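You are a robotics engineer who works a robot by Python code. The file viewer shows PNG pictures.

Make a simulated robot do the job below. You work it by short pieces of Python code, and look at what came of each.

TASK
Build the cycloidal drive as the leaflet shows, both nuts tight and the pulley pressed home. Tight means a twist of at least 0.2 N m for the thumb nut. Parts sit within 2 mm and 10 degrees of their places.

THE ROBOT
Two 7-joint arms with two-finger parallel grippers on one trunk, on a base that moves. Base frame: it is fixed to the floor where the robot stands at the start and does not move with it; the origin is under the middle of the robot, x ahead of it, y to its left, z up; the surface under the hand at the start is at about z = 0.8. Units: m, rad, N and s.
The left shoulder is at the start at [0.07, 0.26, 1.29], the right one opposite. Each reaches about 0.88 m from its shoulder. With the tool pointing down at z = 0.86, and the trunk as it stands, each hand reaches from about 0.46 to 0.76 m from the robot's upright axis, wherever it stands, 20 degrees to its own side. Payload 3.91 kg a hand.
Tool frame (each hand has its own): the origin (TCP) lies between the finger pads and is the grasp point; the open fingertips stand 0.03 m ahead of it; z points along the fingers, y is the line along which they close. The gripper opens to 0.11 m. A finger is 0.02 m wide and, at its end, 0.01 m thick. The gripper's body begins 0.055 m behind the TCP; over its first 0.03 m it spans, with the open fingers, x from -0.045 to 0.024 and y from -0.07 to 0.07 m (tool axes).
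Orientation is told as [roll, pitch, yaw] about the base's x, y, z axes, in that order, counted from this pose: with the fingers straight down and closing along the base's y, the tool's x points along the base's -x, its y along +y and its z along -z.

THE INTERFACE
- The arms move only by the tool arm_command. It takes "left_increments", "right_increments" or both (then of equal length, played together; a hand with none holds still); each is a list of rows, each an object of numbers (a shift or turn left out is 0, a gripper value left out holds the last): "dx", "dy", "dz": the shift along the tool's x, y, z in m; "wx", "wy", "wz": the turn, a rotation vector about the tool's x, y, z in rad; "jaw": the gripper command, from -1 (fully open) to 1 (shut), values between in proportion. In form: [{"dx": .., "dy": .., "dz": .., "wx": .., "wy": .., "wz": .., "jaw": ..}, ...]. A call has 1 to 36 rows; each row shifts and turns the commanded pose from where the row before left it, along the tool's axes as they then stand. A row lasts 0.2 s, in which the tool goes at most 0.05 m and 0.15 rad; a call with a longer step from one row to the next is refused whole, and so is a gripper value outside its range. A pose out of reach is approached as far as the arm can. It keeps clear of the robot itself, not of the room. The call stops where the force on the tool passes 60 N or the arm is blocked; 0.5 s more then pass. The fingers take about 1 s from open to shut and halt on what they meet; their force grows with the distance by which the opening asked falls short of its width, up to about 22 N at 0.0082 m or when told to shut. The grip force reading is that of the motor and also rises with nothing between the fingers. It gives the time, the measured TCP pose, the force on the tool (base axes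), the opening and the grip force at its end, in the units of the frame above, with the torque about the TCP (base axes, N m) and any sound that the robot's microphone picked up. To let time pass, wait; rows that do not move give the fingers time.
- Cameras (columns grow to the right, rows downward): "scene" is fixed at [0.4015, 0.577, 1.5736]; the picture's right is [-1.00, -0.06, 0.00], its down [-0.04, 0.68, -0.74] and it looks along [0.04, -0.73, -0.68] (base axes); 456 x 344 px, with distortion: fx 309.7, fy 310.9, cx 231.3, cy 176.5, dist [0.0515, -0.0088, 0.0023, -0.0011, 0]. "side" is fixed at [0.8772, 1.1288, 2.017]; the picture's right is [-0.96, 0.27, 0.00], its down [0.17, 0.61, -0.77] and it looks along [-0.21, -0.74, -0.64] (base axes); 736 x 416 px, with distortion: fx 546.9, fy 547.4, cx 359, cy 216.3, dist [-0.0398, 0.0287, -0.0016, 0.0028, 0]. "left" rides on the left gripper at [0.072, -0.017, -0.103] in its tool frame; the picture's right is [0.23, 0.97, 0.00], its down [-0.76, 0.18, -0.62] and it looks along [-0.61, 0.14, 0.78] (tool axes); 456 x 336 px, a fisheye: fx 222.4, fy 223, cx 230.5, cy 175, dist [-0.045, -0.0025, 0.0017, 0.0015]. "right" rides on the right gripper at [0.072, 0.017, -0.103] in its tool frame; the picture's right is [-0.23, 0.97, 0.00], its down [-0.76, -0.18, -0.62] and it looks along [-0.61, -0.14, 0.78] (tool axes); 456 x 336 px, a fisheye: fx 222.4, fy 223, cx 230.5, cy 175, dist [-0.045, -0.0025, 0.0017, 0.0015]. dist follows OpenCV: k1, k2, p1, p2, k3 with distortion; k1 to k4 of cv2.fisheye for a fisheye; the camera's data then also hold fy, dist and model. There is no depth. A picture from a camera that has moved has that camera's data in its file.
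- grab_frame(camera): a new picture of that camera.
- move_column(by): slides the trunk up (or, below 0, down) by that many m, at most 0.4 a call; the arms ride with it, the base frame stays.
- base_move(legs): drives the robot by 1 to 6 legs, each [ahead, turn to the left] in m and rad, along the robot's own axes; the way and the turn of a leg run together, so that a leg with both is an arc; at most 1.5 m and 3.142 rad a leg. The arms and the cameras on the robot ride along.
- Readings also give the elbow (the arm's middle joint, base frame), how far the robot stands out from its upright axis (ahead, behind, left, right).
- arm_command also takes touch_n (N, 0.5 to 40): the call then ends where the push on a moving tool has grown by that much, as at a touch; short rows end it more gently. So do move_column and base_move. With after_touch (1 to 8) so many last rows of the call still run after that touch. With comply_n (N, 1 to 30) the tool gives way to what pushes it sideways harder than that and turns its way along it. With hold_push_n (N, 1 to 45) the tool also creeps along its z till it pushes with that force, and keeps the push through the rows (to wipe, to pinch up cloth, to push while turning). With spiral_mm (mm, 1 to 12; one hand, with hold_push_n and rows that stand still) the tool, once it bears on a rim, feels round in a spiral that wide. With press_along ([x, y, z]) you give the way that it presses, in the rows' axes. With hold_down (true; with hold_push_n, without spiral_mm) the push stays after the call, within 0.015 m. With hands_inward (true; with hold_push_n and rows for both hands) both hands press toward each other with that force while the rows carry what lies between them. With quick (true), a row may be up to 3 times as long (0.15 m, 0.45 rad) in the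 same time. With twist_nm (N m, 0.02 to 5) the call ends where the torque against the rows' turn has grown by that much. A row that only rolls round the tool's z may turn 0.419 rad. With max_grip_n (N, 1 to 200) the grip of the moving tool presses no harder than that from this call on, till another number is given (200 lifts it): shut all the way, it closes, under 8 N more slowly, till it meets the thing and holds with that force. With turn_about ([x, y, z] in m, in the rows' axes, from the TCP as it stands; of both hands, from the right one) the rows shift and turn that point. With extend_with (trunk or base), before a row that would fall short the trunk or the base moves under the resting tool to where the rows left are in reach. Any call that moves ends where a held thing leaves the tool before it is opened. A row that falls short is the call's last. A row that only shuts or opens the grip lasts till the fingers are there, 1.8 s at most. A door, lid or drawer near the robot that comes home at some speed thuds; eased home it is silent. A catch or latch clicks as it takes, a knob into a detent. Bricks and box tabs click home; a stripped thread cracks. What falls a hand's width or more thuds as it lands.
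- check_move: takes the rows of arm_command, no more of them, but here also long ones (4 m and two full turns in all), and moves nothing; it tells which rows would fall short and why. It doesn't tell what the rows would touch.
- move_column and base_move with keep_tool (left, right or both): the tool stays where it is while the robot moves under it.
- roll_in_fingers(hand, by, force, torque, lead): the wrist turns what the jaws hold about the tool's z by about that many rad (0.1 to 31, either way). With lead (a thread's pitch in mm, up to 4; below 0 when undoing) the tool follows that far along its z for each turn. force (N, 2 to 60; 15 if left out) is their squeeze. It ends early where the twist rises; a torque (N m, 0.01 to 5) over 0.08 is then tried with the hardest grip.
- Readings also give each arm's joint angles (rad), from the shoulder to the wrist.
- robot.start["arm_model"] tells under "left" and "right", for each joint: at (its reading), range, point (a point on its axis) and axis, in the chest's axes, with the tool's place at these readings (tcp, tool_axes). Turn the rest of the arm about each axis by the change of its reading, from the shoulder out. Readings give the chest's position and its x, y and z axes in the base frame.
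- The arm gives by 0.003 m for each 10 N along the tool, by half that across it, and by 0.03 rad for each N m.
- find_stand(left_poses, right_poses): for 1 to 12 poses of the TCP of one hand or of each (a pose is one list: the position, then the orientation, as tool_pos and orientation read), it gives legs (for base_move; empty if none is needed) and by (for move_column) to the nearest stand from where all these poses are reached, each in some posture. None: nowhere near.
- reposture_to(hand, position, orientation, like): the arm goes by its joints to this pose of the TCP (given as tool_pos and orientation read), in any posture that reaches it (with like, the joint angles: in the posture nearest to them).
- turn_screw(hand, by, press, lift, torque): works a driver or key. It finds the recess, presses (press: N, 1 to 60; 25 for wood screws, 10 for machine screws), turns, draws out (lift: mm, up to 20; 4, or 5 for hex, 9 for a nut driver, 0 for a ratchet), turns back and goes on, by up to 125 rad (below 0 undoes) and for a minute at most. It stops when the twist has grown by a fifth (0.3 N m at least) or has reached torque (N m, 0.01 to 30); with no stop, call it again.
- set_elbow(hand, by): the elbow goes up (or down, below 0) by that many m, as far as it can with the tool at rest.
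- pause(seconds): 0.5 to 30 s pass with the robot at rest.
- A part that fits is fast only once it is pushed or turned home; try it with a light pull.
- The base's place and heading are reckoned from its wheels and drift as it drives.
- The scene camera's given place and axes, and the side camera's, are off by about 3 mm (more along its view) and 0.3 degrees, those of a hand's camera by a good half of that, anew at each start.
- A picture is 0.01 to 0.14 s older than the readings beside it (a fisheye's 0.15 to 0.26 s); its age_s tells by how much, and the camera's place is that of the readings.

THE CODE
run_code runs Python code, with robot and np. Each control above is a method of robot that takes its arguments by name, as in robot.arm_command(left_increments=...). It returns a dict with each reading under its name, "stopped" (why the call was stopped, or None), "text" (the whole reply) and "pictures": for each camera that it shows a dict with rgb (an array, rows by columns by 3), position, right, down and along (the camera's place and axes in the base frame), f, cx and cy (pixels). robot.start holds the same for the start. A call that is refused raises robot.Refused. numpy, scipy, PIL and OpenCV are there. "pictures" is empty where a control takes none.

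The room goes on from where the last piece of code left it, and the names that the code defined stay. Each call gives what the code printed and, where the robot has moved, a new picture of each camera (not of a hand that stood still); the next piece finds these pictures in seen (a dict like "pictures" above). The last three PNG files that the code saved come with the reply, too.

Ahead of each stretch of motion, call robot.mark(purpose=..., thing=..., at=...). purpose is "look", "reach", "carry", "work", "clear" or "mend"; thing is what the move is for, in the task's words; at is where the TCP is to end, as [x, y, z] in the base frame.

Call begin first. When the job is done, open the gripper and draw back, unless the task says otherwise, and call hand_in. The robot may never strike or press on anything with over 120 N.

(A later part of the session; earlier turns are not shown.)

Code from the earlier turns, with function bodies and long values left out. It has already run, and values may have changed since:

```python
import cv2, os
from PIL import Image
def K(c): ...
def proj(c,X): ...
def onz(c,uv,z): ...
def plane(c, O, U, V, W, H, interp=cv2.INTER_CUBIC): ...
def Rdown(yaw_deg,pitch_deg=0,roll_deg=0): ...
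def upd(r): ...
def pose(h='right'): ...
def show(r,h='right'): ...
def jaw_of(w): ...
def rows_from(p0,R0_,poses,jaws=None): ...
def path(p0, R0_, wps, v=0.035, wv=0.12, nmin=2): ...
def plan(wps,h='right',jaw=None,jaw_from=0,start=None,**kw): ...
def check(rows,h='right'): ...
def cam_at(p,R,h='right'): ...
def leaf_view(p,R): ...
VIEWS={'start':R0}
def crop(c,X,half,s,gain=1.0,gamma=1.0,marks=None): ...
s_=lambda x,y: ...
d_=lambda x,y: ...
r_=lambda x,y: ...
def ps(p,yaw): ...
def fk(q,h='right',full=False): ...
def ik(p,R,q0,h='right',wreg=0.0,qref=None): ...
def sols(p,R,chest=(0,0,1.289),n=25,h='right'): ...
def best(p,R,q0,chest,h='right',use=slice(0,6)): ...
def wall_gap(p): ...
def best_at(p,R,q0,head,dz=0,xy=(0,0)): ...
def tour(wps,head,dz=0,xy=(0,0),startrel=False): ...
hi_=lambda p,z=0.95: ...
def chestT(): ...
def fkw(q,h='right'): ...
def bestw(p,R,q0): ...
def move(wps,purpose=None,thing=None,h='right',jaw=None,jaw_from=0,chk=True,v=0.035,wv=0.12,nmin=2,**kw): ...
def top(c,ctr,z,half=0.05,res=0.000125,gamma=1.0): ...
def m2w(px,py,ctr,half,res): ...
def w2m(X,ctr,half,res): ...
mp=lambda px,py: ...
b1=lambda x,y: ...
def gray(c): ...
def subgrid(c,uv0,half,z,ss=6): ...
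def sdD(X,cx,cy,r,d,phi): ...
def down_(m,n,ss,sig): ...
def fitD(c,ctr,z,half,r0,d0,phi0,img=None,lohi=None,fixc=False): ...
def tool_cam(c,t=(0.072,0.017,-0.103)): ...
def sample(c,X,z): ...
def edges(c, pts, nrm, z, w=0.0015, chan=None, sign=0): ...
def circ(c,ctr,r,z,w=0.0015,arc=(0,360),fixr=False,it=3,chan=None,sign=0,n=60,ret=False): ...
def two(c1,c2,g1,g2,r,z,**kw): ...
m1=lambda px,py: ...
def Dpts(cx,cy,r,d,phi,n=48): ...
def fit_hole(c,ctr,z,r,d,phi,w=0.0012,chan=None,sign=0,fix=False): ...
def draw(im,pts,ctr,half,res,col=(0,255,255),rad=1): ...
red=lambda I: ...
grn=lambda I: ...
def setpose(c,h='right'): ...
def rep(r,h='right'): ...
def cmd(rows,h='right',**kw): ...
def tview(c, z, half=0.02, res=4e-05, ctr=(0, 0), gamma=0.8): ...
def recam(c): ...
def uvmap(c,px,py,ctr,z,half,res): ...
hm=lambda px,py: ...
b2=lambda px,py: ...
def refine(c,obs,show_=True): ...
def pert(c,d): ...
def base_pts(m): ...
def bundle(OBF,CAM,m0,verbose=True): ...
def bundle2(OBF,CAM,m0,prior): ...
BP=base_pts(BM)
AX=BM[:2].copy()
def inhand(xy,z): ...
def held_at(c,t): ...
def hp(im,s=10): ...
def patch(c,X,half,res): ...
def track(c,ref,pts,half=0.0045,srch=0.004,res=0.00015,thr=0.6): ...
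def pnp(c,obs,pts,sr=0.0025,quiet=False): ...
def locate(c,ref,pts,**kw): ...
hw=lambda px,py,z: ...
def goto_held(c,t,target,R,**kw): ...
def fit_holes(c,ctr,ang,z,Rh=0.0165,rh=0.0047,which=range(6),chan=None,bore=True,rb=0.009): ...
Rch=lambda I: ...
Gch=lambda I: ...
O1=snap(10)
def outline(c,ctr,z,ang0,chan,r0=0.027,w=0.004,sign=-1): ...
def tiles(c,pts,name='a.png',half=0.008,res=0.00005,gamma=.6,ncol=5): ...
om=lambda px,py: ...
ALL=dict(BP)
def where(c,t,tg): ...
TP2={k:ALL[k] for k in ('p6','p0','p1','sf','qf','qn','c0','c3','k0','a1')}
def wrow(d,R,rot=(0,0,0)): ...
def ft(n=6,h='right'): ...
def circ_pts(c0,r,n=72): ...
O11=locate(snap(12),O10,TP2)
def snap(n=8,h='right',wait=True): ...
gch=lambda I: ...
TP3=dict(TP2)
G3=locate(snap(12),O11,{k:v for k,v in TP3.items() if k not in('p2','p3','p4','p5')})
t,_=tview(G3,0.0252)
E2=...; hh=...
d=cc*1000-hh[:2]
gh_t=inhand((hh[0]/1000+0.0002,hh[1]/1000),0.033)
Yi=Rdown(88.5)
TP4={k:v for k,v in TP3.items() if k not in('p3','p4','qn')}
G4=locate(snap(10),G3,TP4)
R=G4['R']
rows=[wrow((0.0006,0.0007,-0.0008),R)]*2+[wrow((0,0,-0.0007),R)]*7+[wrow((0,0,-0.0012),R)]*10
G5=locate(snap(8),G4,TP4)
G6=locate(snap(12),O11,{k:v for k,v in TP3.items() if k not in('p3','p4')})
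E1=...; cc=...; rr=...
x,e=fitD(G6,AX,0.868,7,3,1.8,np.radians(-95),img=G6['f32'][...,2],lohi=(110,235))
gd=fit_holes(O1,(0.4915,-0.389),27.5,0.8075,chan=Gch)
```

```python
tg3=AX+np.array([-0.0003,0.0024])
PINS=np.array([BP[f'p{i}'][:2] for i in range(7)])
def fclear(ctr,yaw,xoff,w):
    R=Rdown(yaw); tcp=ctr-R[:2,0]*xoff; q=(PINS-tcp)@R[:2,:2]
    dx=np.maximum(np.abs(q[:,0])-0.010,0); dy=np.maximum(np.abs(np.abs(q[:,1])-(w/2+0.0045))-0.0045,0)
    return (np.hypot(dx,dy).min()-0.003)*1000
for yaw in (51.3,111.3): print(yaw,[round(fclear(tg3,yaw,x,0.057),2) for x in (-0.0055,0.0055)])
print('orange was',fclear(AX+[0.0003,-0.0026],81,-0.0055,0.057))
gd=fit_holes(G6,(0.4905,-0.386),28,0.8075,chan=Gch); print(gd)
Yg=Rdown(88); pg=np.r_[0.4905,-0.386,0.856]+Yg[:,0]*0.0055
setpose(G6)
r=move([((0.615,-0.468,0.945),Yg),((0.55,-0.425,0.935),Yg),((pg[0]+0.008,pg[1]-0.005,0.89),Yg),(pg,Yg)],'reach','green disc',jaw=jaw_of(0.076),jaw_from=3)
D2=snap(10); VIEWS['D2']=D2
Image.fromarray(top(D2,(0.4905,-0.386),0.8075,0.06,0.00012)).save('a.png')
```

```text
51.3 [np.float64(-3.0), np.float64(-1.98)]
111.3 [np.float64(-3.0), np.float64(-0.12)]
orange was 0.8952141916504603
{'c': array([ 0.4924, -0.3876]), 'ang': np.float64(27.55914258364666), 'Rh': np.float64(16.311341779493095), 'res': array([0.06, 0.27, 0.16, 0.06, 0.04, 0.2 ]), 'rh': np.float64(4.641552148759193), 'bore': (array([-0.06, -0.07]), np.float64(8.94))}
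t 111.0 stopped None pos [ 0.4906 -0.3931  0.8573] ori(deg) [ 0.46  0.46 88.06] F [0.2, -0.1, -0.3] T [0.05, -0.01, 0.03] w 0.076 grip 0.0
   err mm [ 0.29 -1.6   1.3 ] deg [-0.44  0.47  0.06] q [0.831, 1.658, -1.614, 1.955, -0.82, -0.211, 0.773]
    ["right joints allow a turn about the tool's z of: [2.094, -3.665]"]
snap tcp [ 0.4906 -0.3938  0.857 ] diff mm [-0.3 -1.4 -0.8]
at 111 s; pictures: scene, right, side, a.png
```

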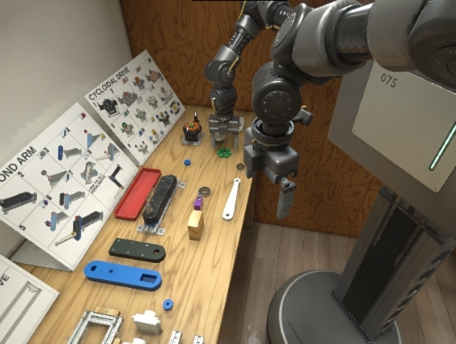

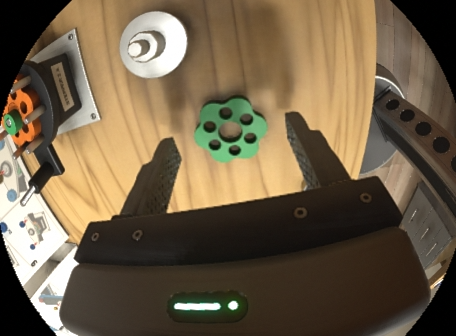

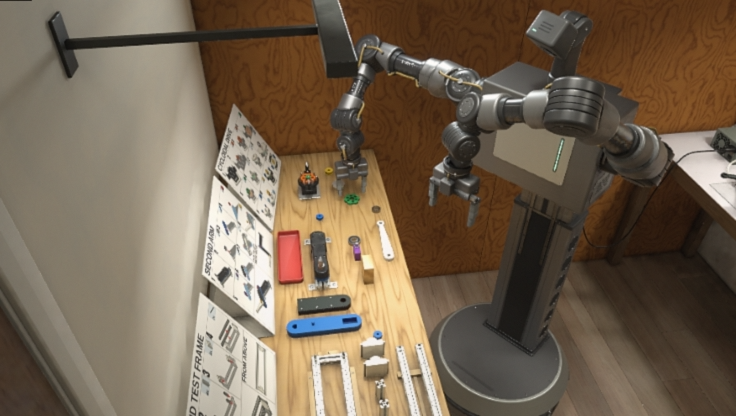

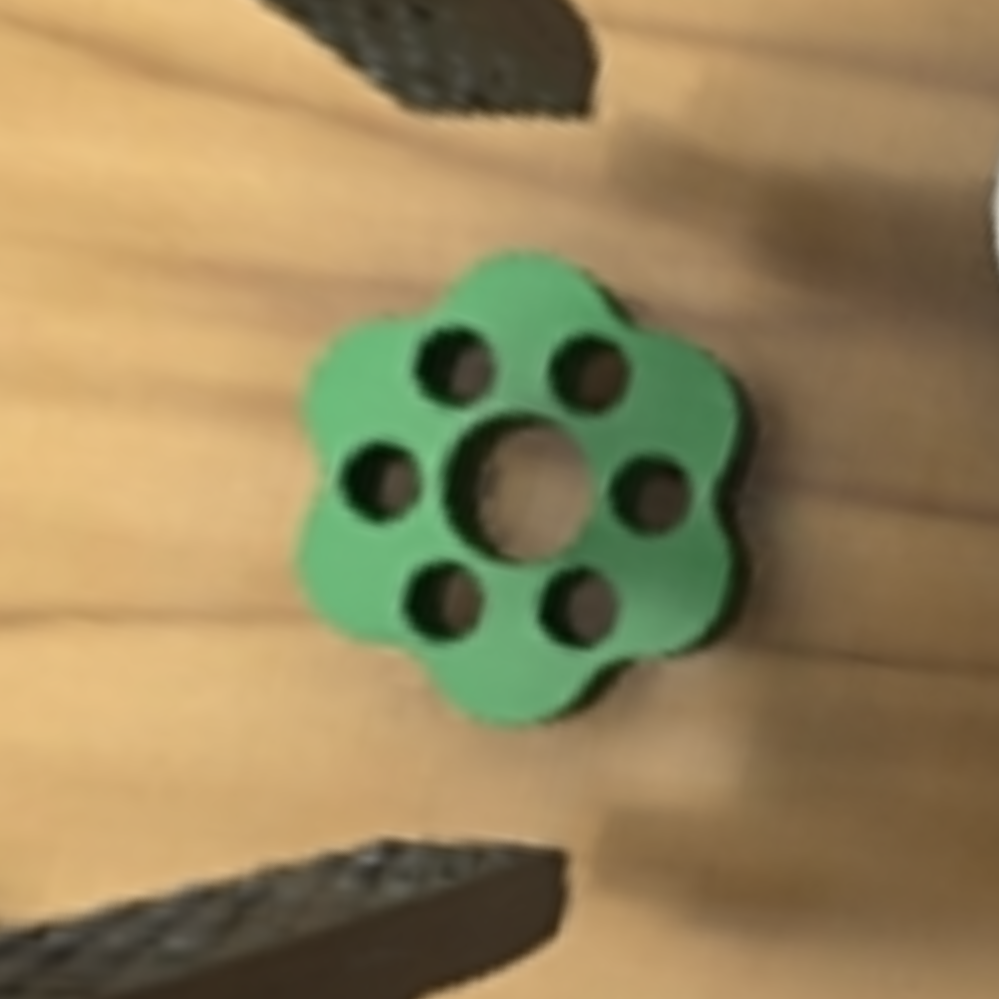

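```python
gd=fit_holes(D2,(0.492,-0.388),27.6,0.8075,chan=Gch); print(gd)
for yaw in (-8.7,51.3,111.3):
    R=Rdown(yaw); print(yaw,np.round((PINS-tg3)@R[:2,:2]*1000,1).tolist())
    print('   ',[(x,round(float(fclear(tg3,yaw,x/1000,0.057)),1)) for x in np.arange(-9,9.1,1.5)])
```

```text
{'c': array([ 0.4919, -0.388 ]), 'ang': np.float64(27.24680377960241), 'Rh': np.float64(16.151425190925753), 'res': array([0.12, 0.05, 0.07, 0.03, 0.07, 0.08]), 'rh': np.float64(4.881378140431852), 'bore': (array([-0.02, -0.31]), np.float64(9.27))}
-8.7 [[-1.3, -32.1], [-24.3, -20.4], [-29.5, 4.9], [-13.0, 24.7], [12.8, 24.2], [28.5, 3.7], [22.2, -21.4]]
    [(np.float64(-9.0), -2.7), (np.float64(-7.5), -3.0), (np.float64(-6.0), -3.0), (np.float64(-4.5), -3.0), (np.float64(-3.0), -3.0), (np.float64(-1.5), -3.0), (np.float64(0.0), -3.0), (np.float64(1.5), -3.0), (np.float64(3.0), -3.0), (np.float64(4.5), -3.0), (np.float64(6.0), -3.0), (np.float64(7.5), -3.0), (np.float64(9.0), -3.0)]
51.3 [[27.2, -17.1], [5.5, -31.2], [-19.0, -23.1], [-27.9, 1.1], [-14.6, 23.2], [11.0, 26.5], [29.6, 8.6]]
    [(np.float64(-9.0), -3.0), (np.float64(-7.5), -3.0), (np.float64(-6.0), -3.0), (np.float64(-4.5), -3.0), (np.float64(-3.0), -3.0), (np.float64(-1.5), -3.0), (np.float64(0.0), -3.0), (np.float64(1.5), -3.0), (np.float64(3.0), -3.0), (np.float64(4.5), -3.0), (np.float64(6.0), -1.5), (np.float64(7.5), 0.0), (np.float64(9.0), 1.5)]
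111.3 [[28.4, 14.9], [29.8, -10.8], [10.5, -28.0], [-14.9, -23.6], [-27.4, -1.0], [-17.4, 22.8], [7.4, 29.9]]
    [(np.float64(-9.0), -3.0), (np.float64(-7.5), -3.0), (np.float64(-6.0), -3.0), (np.float64(-4.5), -3.0), (np.float64(-3.0), -3.0), (np.float64(-1.5), -3.0), (np.float64(0.0), -3.0), (np.float64(1.5), -3.0), (np.float64(3.0), -2.6), (np.float64(4.5), -1.1), (np.float64(6.0), 0.4), (np.float64(7.5), 1.9), (np.float64(9.0), 1.9)]
at 111 s; pictures: none, as the robot has not moved
```

```python
gd=fit_holes(D2,(0.492,-0.3875),27.3,0.806,chan=Gch); print(gd)
Yg=Rdown(gd['ang']+60); pg=np.r_[gd['c'],0.835]-Yg[:,0]*0.007
setpose(D2)
r=move([(pg,Yg)],'reach','green disc',jaw=jaw_of(0.068),v=0.012)
r=cmd([{'dz':0.0012}]*10+[{'dz':-0.0008}],touch_n=2.5,after_touch=1)
D3=snap(8); VIEWS['D3']=D3
t,im=tview(D3,0.0235,0.045,0.0001); Image.fromarray(im).save('a.png')
print(fit_holes(t,(-0.007,0),0,-0.0235,chan=Gch))
```

```text
{'c': array([ 0.4921, -0.3872]), 'ang': np.float64(27.24680259662883), 'Rh': np.float64(16.312024949036868), 'res': array([0.13, 0.05, 0.07, 0.03, 0.07, 0.09]), 'rh': np.float64(4.930037338555077), 'bore': (array([-0.02, -0.31]), np.float64(9.36))}
t 112.9 stopped None pos [ 0.4923 -0.3784  0.8362] ori(deg) [ 0.   -0.17 87.09] F [0.2, -0.1, -0.4] T [0.0, 0.0, 0.0] w 0.0681 grip 0.1
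   err mm [-0.16  1.85  1.2 ] deg [ 0.17 -0.01 -0.16] q [0.803, 1.599, -1.635, 1.929, -0.763, -0.241, 0.803]
    ["right joints allow a turn about the tool's z of: [2.094, -3.665]"]
t 115.4 stopped None pos [ 0.4931 -0.3789  0.8309] ori(deg) [ 0.   -0.17 87.09] F [0.3, -0.5, 0.5] T [0.01, -0.02, 0.0] w 0.0681 grip 0.0
    ["right joints allow a turn about the tool's z of: [2.094, -3.665]", 'a touch in row 8; it went on from row 11']
snap tcp [ 0.4933 -0.3792  0.8304] diff mm [ 0.5 -1.  -1.5]
{'c': array([-0.0082,  0.0011]), 'ang': np.float64(0.2266687263391793), 'Rh': np.float64(16.27953378525543), 'res': array([0.04, 0.2 , 0.12, 0.04, 0.08, 0.08]), 'rh': np.float64(4.9364274273436255), 'bore': (array([-0.13,  0.06]), np.float64(9.24))}
at 116 s; pictures: scene, right, side, a.png
```

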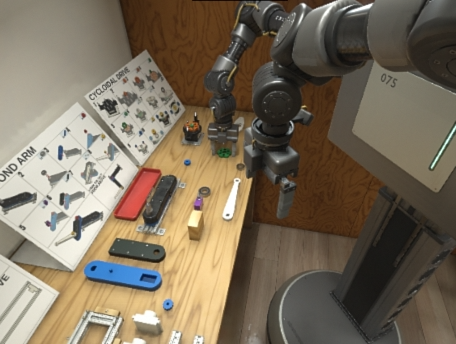

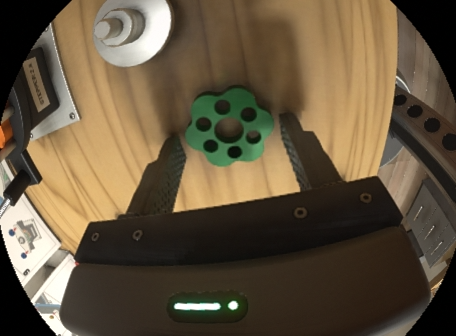

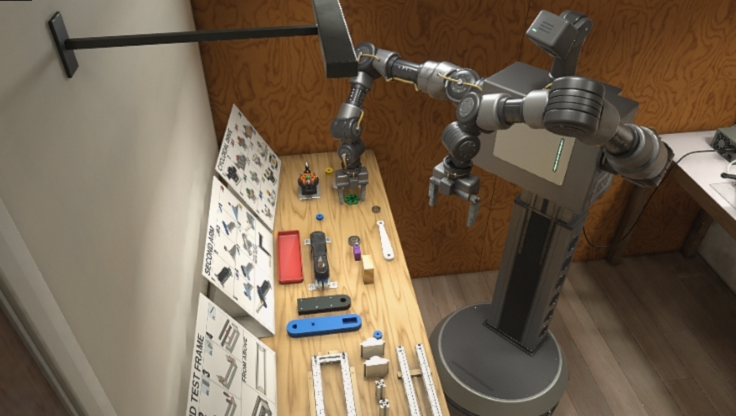

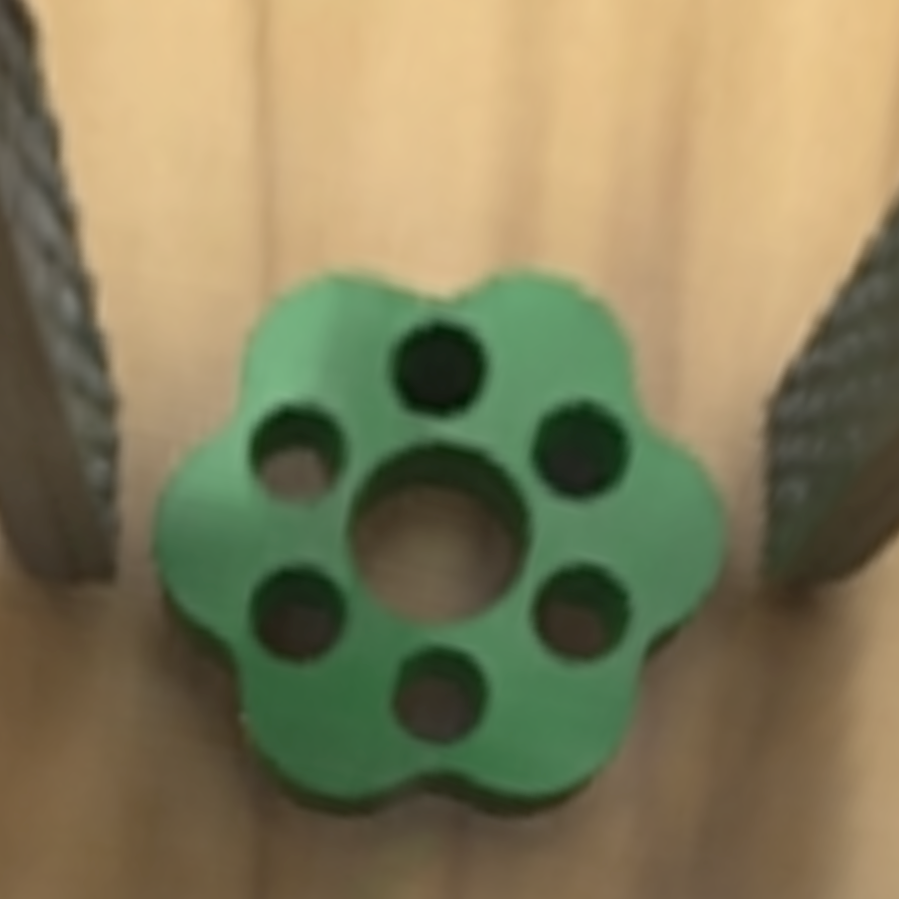

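```python
r=cmd([{'dx':0.0013,'dy':0.001},{},{'jaw':1.0}])
D4=snap(8); VIEWS['D4']=D4
t,im=tview(D4,0.0235,0.045,0.0001); Image.fromarray(im).save('a.png')
print(fit_holes(t,(-0.007,0),0,-0.0235,chan=Gch))
```

```text
t 117.4 stopped None pos [ 0.4918 -0.3785  0.8305] ori(deg) [ 0.   -0.17 87.09] F [-0.6, 0.4, 0.9] T [-0.01, -0.02, -0.04] w 0.0569 grip 21.8
    ['right_mean force: [-0.25, 0.04, 0.34]', "right joints allow a turn about the tool's z of: [2.094, -3.665]"]
snap tcp [ 0.4917 -0.3791  0.8308] diff mm [-0.2 -1.3  0.6]
{'c': array([-0.0075, -0.0001]), 'ang': np.float64(0.267592814017379), 'Rh': np.float64(16.375433015994588), 'res': array([0.06, 0.13, 0.1 , 0.04, 0.07, 0.09]), 'rh': np.float64(4.952794375297576), 'bore': (array([-0.06,  0.07]), np.float64(9.27))}
at 118 s; pictures: scene, right, side, a.png
```

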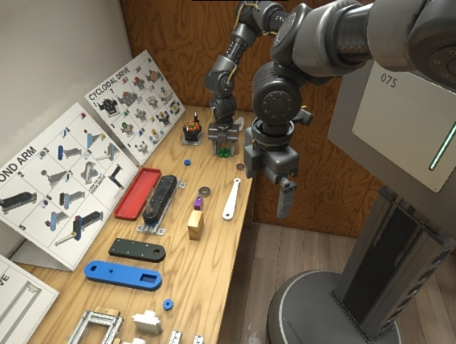

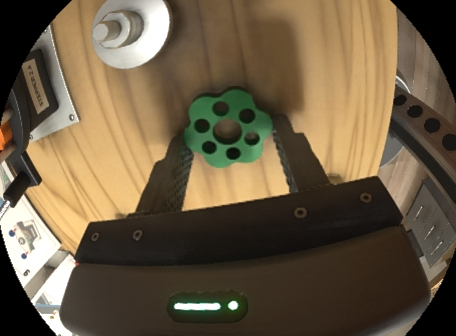

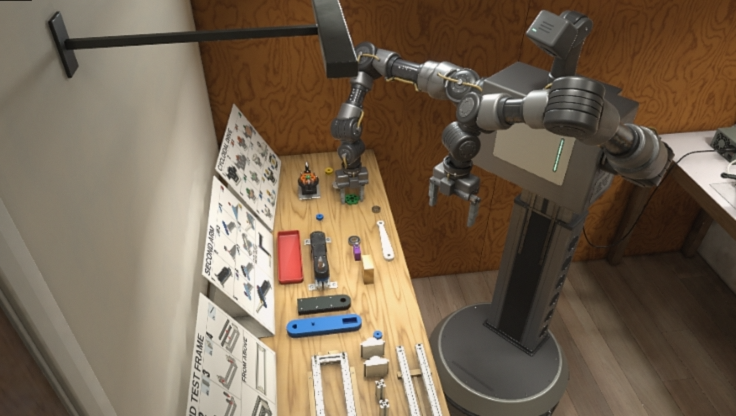

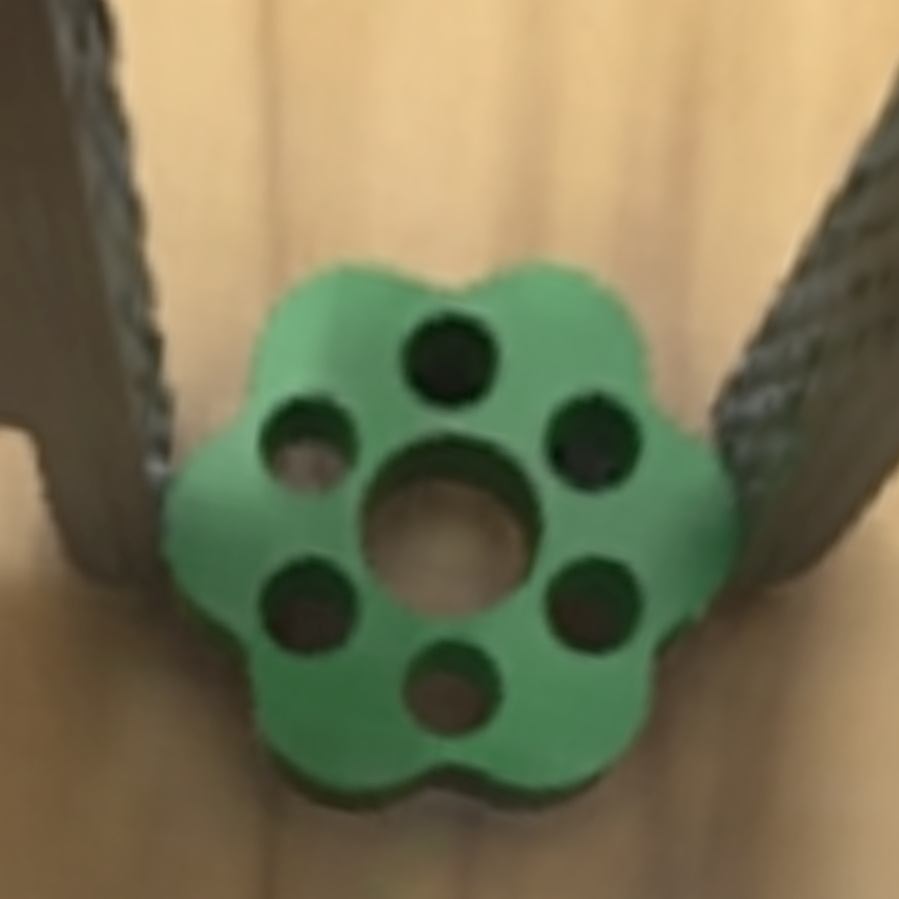

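```python
gd_t=inhand((-0.0073,-0.0001),0.0318)
Yi=Rdown(111.0)
ph_=np.r_[tg3,0.881]-Yi@gd_t
setpose(D4)
r=move([((0.494,-0.381,0.875),Rdown(88)),((0.535,-0.415,0.935),Rdown(97)),((0.612,-0.465,0.938),Rdown(109)),(ph_,Yi)],'carry','green disc',v=0.028)
c=snap(12)
t,im=tview(c,0.0235,0.045,0.0001); Image.fromarray(im).save('a.png')
print(fit_holes(t,(-0.0075,0),0,-0.0235,chan=Gch))
D5=locate(c,G3,{k:v for k,v in TP2.items() if k not in('p6','p1','qn')}); VIEWS['D5']=D5
where(D5,gd_t,tg3)
Image.fromarray(draw(top(D5,AX,0.87,0.075,0.000125,.7),onz(D5,proj(D5,list(ALL.values())),0.87)[:,:2],AX,0.075,0.000125,(255,0,0),2)).save('b.png')
```

```text
t 120.7 stopped None pos [ 0.6255 -0.4705  0.9133] ori(deg) [  0.23   0.23 111.15] F [-0.3, 0.0, 0.2] T [0.01, 0.01, 0.01] w 0.0569 grip 21.9
   err mm [-1.31  0.31  0.5 ] deg [-0.3   0.13  0.15] q [0.878, 1.555, -1.288, 1.353, -1.169, 0.073, -0.03]
    ["right joints allow a turn about the tool's z of: [2.967, -2.967]"]
snap tcp [ 0.6263 -0.4709  0.9136] diff mm [ 1.7 -0.6  0.7]
{'c': array([-0.0075, -0.0001]), 'ang': np.float64(0.28431449360172983), 'Rh': np.float64(16.322613411544868), 'res': array([0.03, 0.19, 0.17, 0.01, 0.12, 0.08]), 'rh': np.float64(4.9892832008620145), 'bore': (array([ 0.06, -0.01]), np.float64(9.2))}
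pnp shift mm [-2.1   0.88 -0.41] deg [ 0.07 -0.33  0.01] n 9 {'sf': 0.1, 'c0': 0.1, 'c3': 0.1, 'k0': 0.3, 'a1': 0.4, 'k3': 0.2, 'a2': 0.2, 'a3': 1.0, 'a4': 0.5}
held pt [ 0.627  -0.4769  0.8814] off mm [-2.47  0.71] rpy [ -0.07   0.23 111.14]
at 121 s; pictures: scene, right, side, a.png, b.png
```

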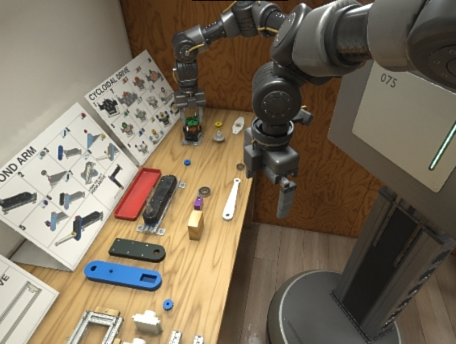

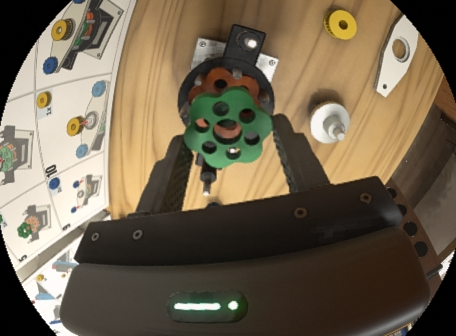

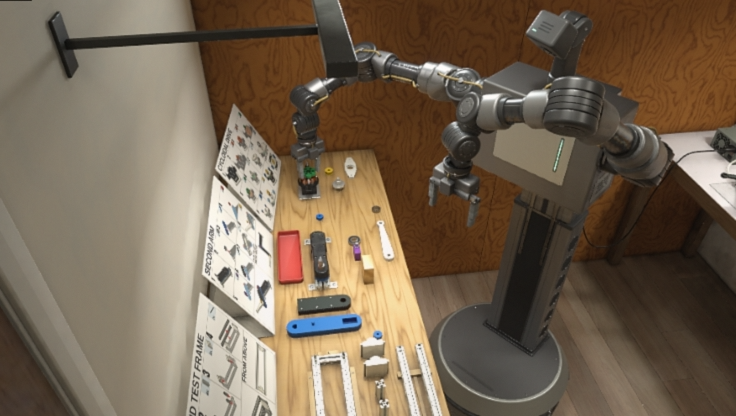

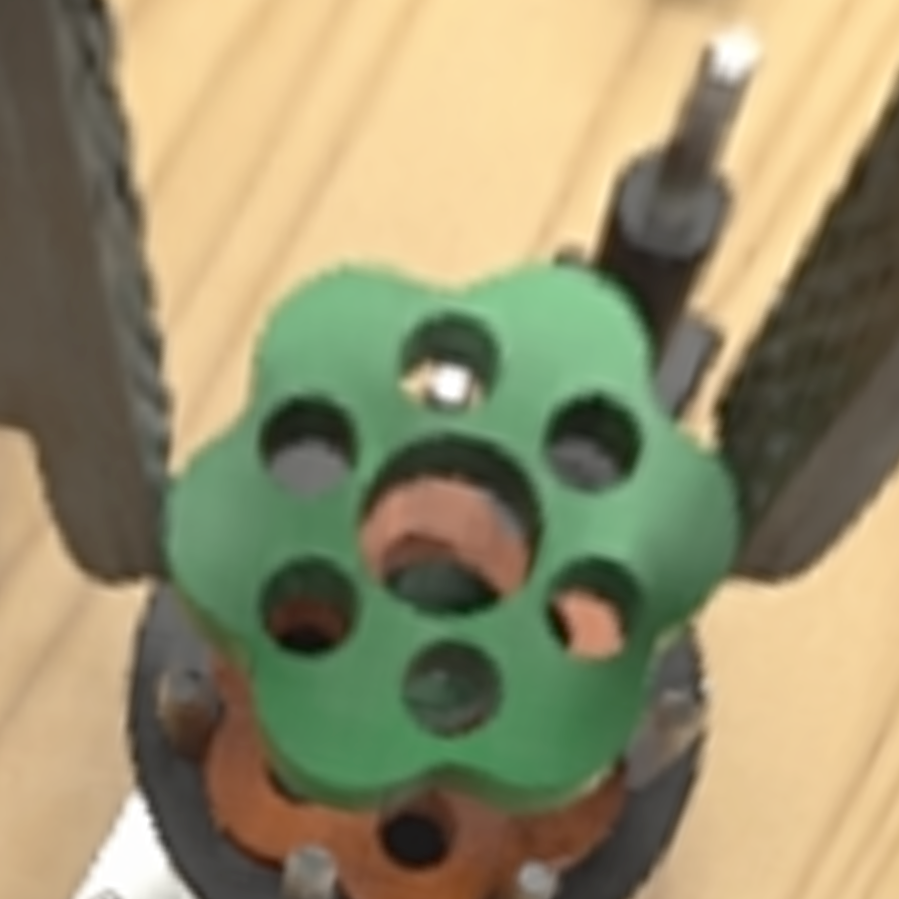

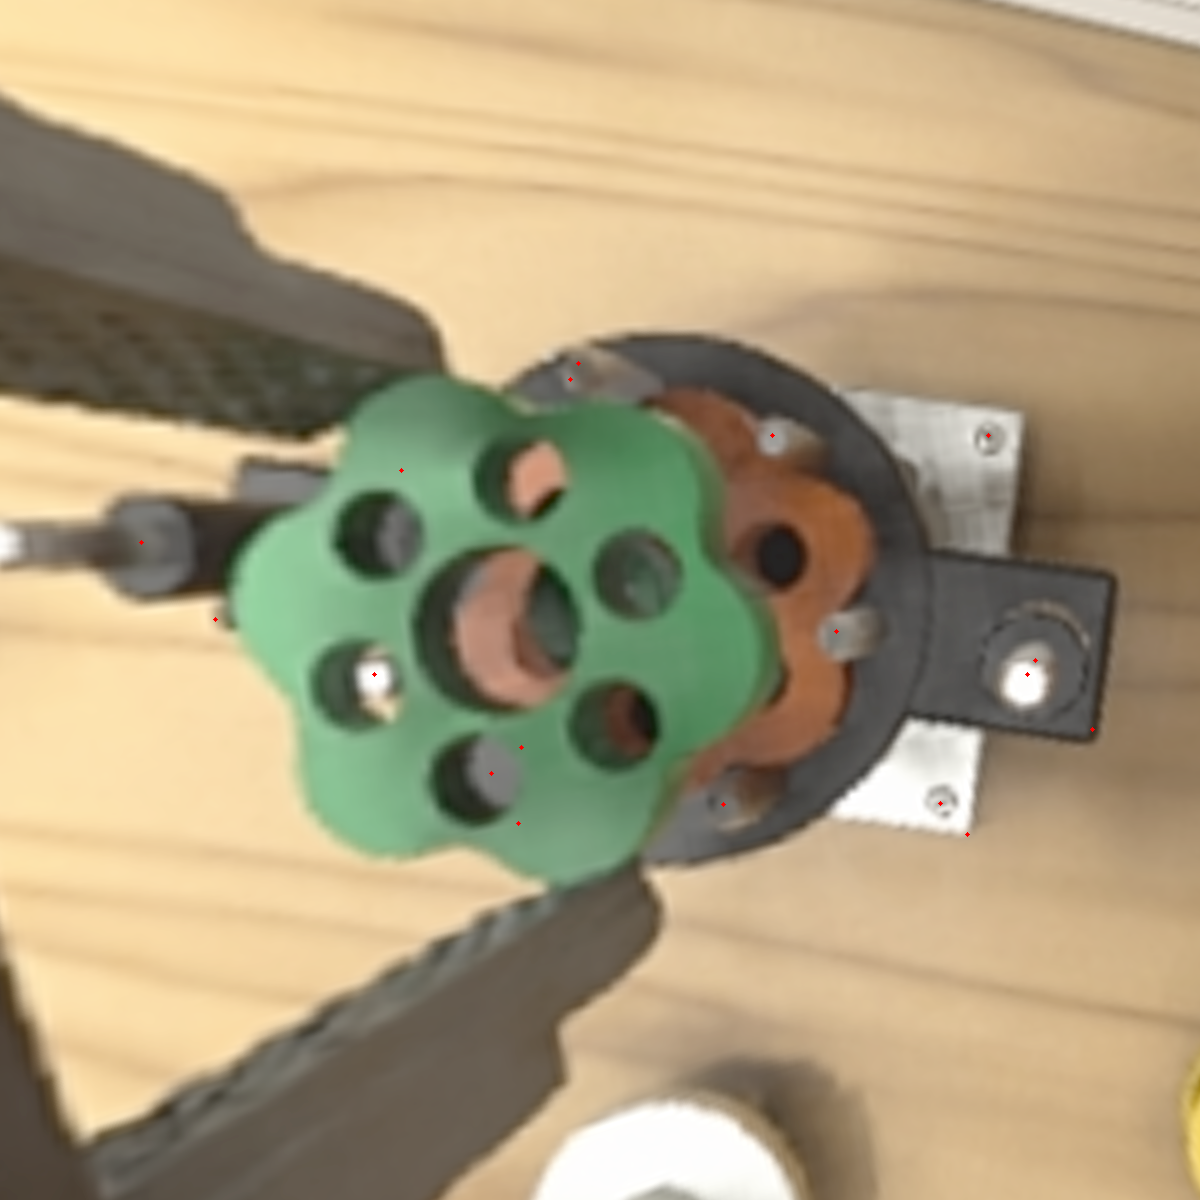

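```python
dm=lambda px,py:uvmap(D5,px,py,AX,0.87,0.075,0.000125)
ALL.update(TP2)
ob={'sn':dm(6,542),'qn':dm(147,548),'p4':dm(374,675),'p1':dm(772,437),'p0':dm(837,634),'p6':dm(722,805),'sf':dm(1025,683),'qf':dm(1034,665),'c0':dm(941,800),'c3':dm(989,438),'k0':dm(971,833),'k3':dm(1022,412)}
D5f=pnp(D5,ob,ALL); where(D5f,gd_t,tg3)
tiles(D5f,{k:ALL[k] for k in list(ob)+['a1','a2','a3']})
```

```text
pnp shift mm [ 0.51 -0.35  1.11] deg [0.2  0.05 0.  ] n 12 {'sn': 0.9, 'qn': 0.3, 'p4': 0.7, 'p1': 0.5, 'p0': 0.1, 'p6': 0.4, 'sf': 1.0, 'qf': 0.4, 'c0': 0.7, 'c3': 0.1, 'k0': 0.7, 'k3': 0.3}
held pt [ 0.6275 -0.4771  0.8825] off mm [-1.99  0.47] rpy [ -0.09   0.03 111.14]
at 121 s; pictures: a.png
```

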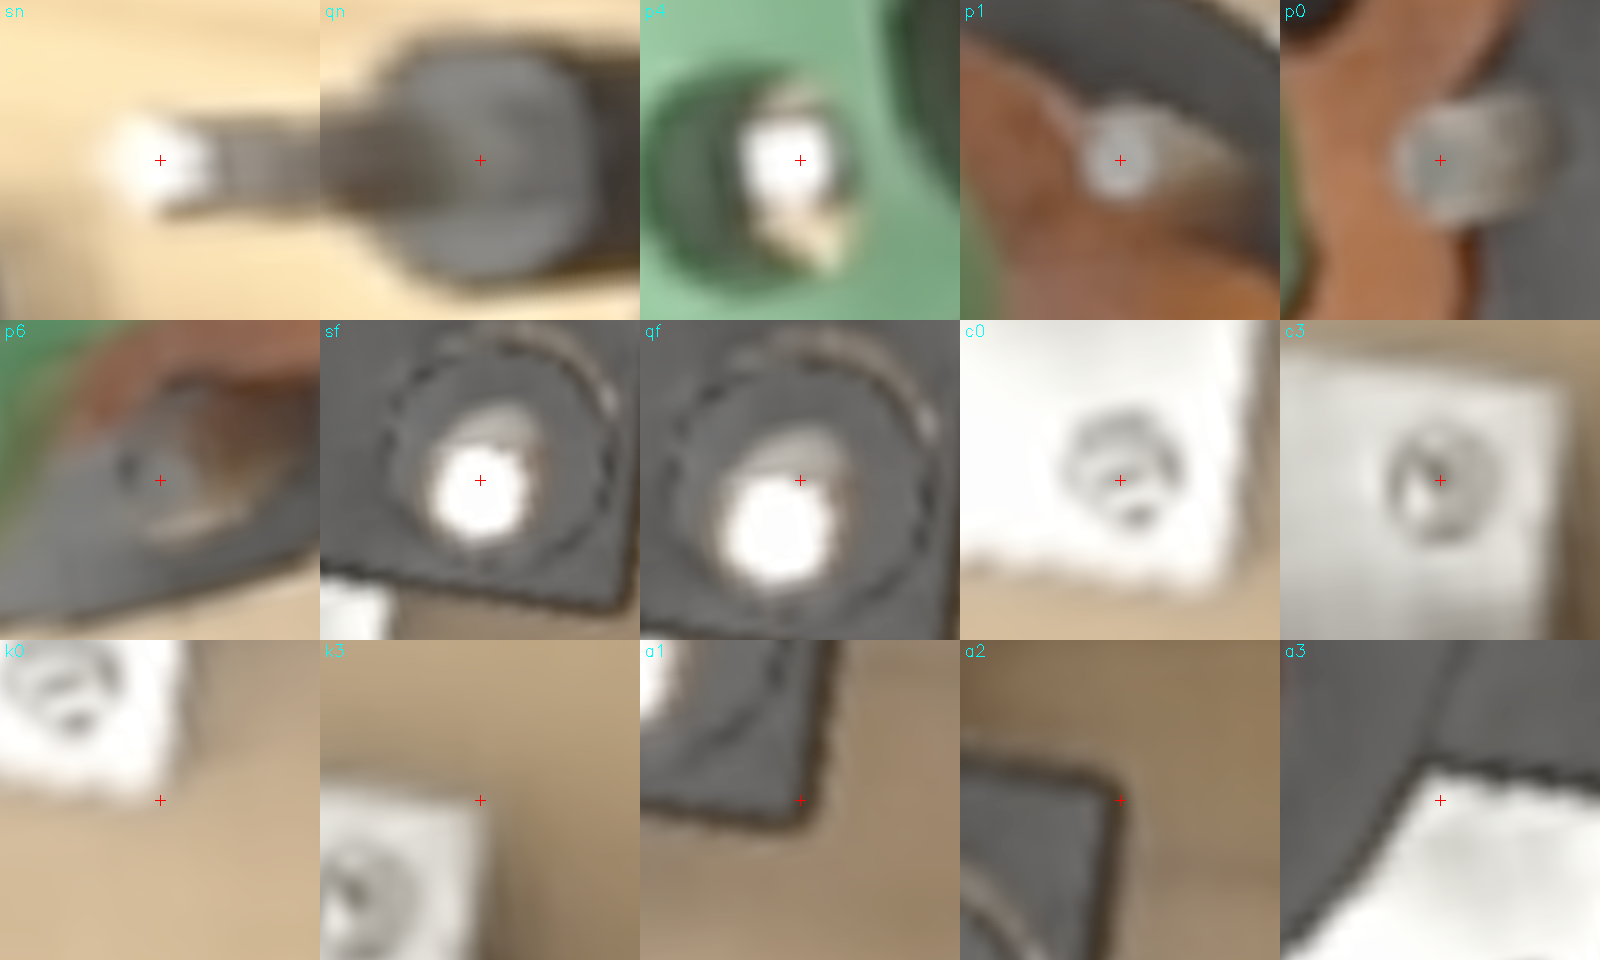

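```python
R=D5f['R']
robot.mark(purpose='carry',thing='green disc',at=[0.6268,-0.4708,0.904])
r=cmd([wrow((0.0008,-0.0002,-0.003),R),wrow((0.0008,-0.0002,-0.0045),R),wrow((0.0004,-0.0001,-0.0025),R)])
TP5={k:ALL[k] for k in ('sn','qn','p0','p1','sf','qf','c0','c3','k0','k3','a1','a2','a3','a4')}
D6=locate(snap(10),D5f,TP5); VIEWS['D6']=D6
where(D6,gd_t,tg3)
Image.fromarray(draw(top(D6,AX,0.87,0.06,0.0001,.7),onz(D6,proj(D6,list(BP.values())),0.87)[:,:2],AX,0.06,0.0001,(255,0,0),2)).save('b.png')
```

```text
t 122.2 stopped None pos [ 0.6283 -0.4704  0.9032] ori(deg) [  0.23   0.23 111.15] F [1.3, -0.1, -0.1] T [0.01, -0.01, -0.01] w 0.0569 grip 22.4
    ["right joints allow a turn about the tool's z of: [2.967, -2.967]"]
snap tcp [ 0.6284 -0.4708  0.9028] diff mm [ 0.5 -0.9 -0.7]
pnp shift mm [-1.38  0.74  0.63] deg [ 0.15 -0.15 -0.01] n 14 {'sn': 0.1, 'qn': 0.3, 'p0': 0.3, 'p1': 0.2, 'sf': 0.8, 'qf': 0.4, 'c0': 0.1, 'c3': 0.1, 'k0': 0.0, 'k3': 0.2, 'a1': 0.1, 'a2': 0.1, 'a3': 0.1, 'a4': 0.2}
held pt [ 0.6298 -0.4769  0.8717] off mm [0.29 0.74] rpy [  0.03   0.12 111.17]
at 123 s; pictures: scene, right, side, b.png
```

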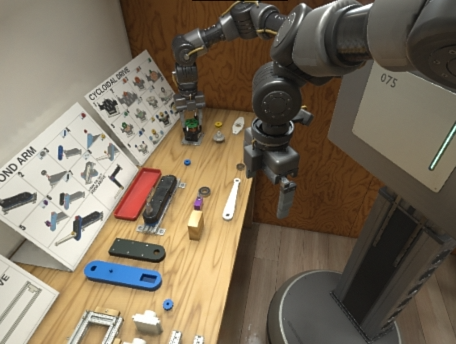

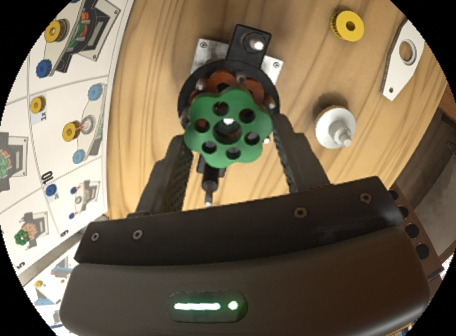

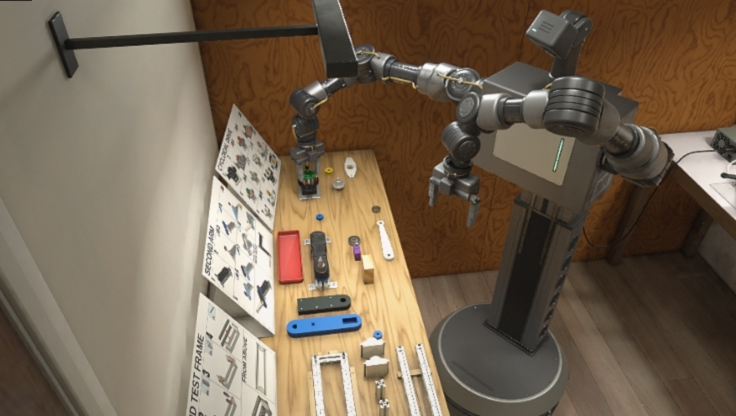

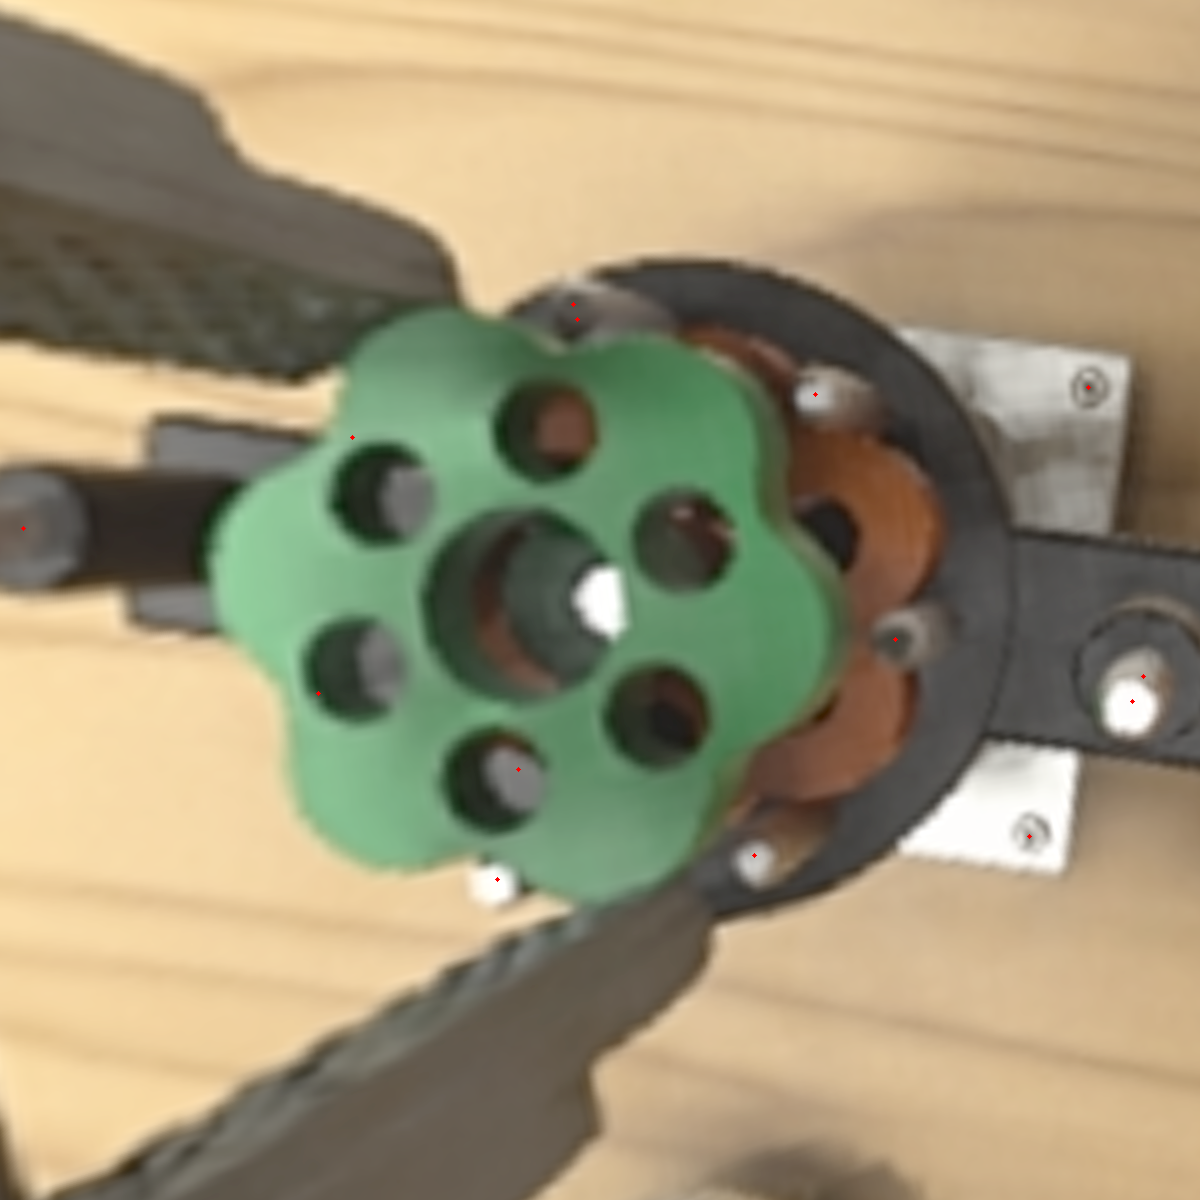

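```python
R=D6['R']
robot.mark(purpose='work',thing='green disc',at=[0.6268,-0.4708,0.891])
rows=[wrow((-0.0003,-0.0008,-0.0002),R)]+[wrow((0,0,-0.0007),R)]*8+[wrow((0,0,-0.001),R)]*11
r=cmd(rows,touch_n=3.5)
D7=locate(snap(8),D6,TP5); VIEWS['D7']=D7
where(D7,gd_t,tg3)
t,im=tview(D7,0.0235,0.045,0.0001); Image.fromarray(im).save('a.png')
print(fit_holes(t,(-0.0075,0),0,-0.0235,chan=Gch))
```

```text
t 126.8 stopped stopped in row 18 (right hand): the force on the tool changed by as much as was asked; the commanded pose now lies on the row's line, as far along as the tool got pos [ 0.6297 -0.4722  0.8911] ori(deg) [  0.23   0.11 111.15] F [-0.7, 0.6, 1.4] T [0.0, 0.01, 0.01] w 0.0569 grip 22.3
    ["right joints allow a turn about the tool's z of: [2.967, -2.967]", "stopped in row 18 (right hand): the force on the tool changed by as much as was asked; the commanded pose now lies on the row's line, as far along as the tool got"]
snap tcp [ 0.6288 -0.4721  0.8914] diff mm [-2.   0.4  0.7]
pnp shift mm [-1.22  1.04 -0.03] deg [-0.04 -0.1  -0.04] n 11 {'qn': 0.1, 'sf': 1.0, 'qf': 0.8, 'c0': 0.1, 'c3': 0.3, 'k0': 0.1, 'k3': 0.0, 'a1': 0.0, 'a2': 0.2, 'a3': 0.1, 'a4': 0.6}
held pt [ 0.6302 -0.4779  0.8596] off mm [ 0.66 -0.27] rpy [  0.26   0.02 111.2 ]
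{'c': array([-0.0075, -0.0001]), 'ang': np.float64(0.24329365235296715), 'Rh': np.float64(16.367774809291813), 'res': array([0.07, 0.08, 0.05, 0.02, 0.05, 0.11]), 'rh': np.float64(4.97254474109316), 'bore': (array([0.11, 0.06]), np.float64(9.58))}
at 127 s; pictures: scene, right, side, a.png
```

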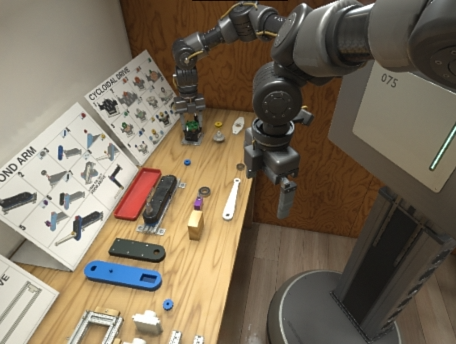

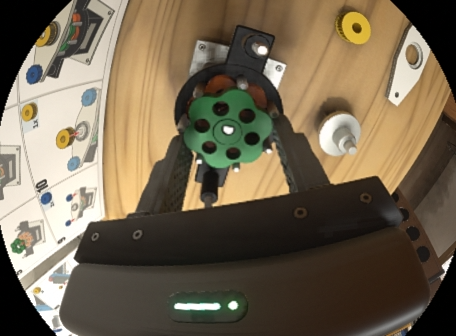

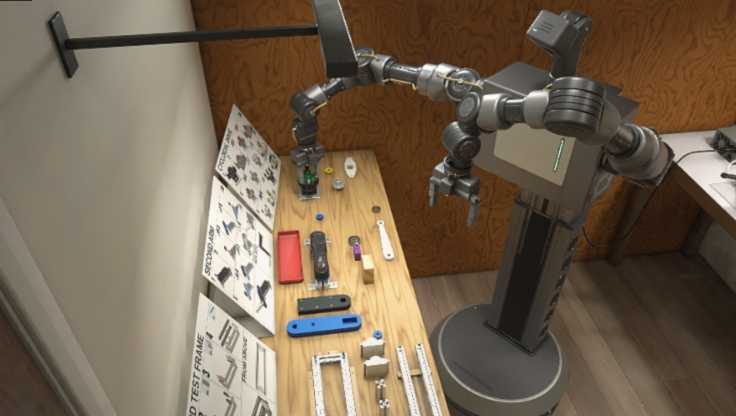

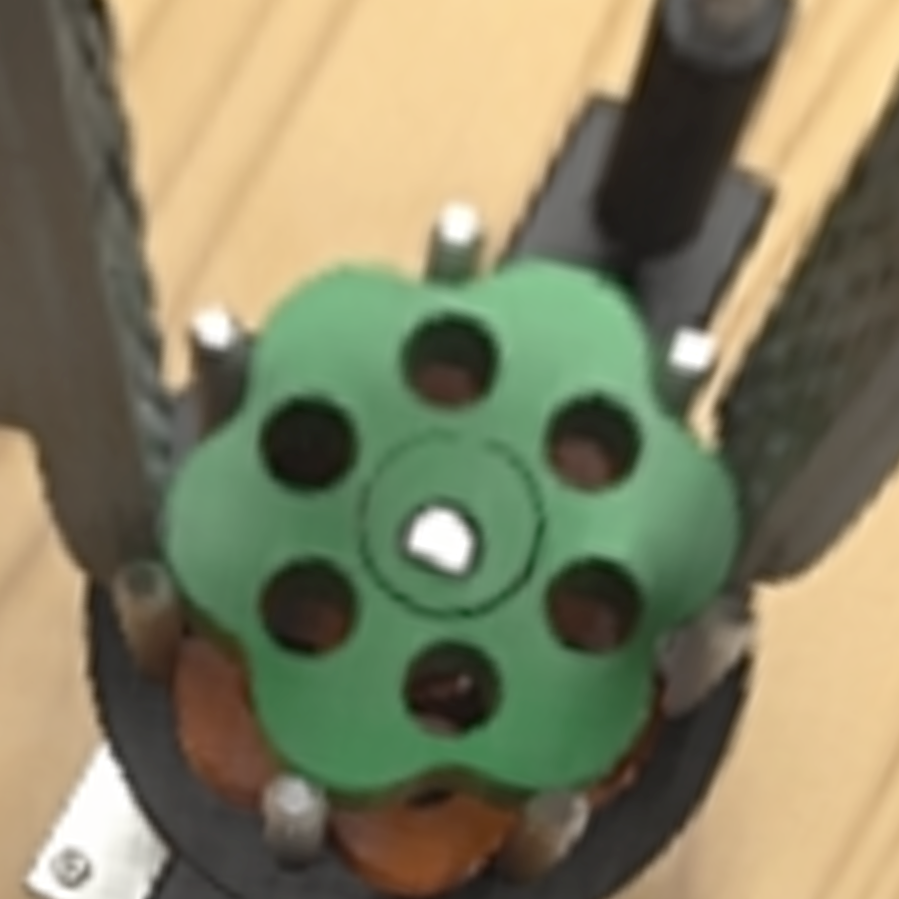

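```python
robot.mark(purpose='clear',thing='green disc',at=[0.628,-0.472,0.93])
r=cmd([{'jaw':jaw_of(0.066)},{'dz':-0.003},{'dz':-0.008},{'dz':-0.013},{'dz':-0.010},{'dz':-0.004}])
D8=locate(snap(12),D5f,{**TP5,'p4':BP['p4']}); VIEWS['D8']=D8
for z in (0.867,0.868):
    o=fit_holes(D8,AX+[0.0003,0.0022],111.4,z,chan=Gch,bore=False); print(z,o,(o['c']-AX)*1000)
Image.fromarray(draw(top(D8,AX,0.868,0.045,0.0001,.7),onz(D8,proj(D8,list(BP.values())),0.868)[:,:2],AX,0.045,0.0001,(255,0,0),2)).save('b.png')
CX=np.array([0.521,-0.470,0.825])
def look_at(c,X,half=0.04,n=440,gamma=0.8):
    X=np.array(X); d=X-np.array(c['position']); d/=np.linalg.norm(d); rt=np.cross(d,[0,0,1.]); rt/=np.linalg.norm(rt); dn=np.cross(d,rt)
    res=2*half/n; im=plane(c,X-rt*half-dn*half,rt*res,dn*res,n,n); return (255*(im/255.)**gamma).astype(np.uint8)
T=[]
for k in ('C2','O1','O2','O9','G5','D2','D3','D7'):
    im=look_at(VIEWS[k],CX).copy(); cv2.putText(im,k,(4,18),0,0.6,(0,0,255),2); T.append(im)
Image.fromarray(np.vstack([np.hstack(T[:4]),np.hstack(T[4:])])).save('a.png')
```

```text
t 129.8 stopped None pos [ 0.6289 -0.4716  0.9291] ori(deg) [ -0.29   0.06 111.33] F [-0.1, -1.1, 0.1] T [-0.02, -0.01, 0.05] w 0.066 grip 0.1
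    ["right joints allow a turn about the tool's z of: [2.967, -2.967]"]
snap tcp [ 0.6289 -0.4718  0.9293] diff mm [-0.1 -0.6  0.6]
pnp shift mm [-0.98 -0.46  0.08] deg [ 0.07 -0.09 -0.02] n 14 {'sn': 0.2, 'qn': 0.4, 'p0': 0.1, 'p1': 0.2, 'sf': 0.3, 'qf': 0.5, 'c0': 0.4, 'c3': 0.1, 'k0': 0.2, 'k3': 0.1, 'a1': 0.1, 'a2': 0.2, 'a3': 0.3, 'a4': 0.1}
0.867 {'c': array([ 0.63  , -0.4777]), 'ang': np.float64(111.57679005339968), 'Rh': np.float64(16.489720492894783), 'res': array([0.02, 0.05, 0.04, 0.04, 0.08, 0.03]), 'rh': np.float64(4.964285145720418)} [0.2165 2.2816]
0.868 {'c': array([ 0.6301, -0.4781]), 'ang': np.float64(111.57684404533299), 'Rh': np.float64(16.388470673379633), 'res': array([0.02, 0.05, 0.04, 0.04, 0.08, 0.03]), 'rh': np.float64(4.9337977805391695)} [0.2586 1.8781]
at 130 s; pictures: scene, right, side, b.png, a.png
```

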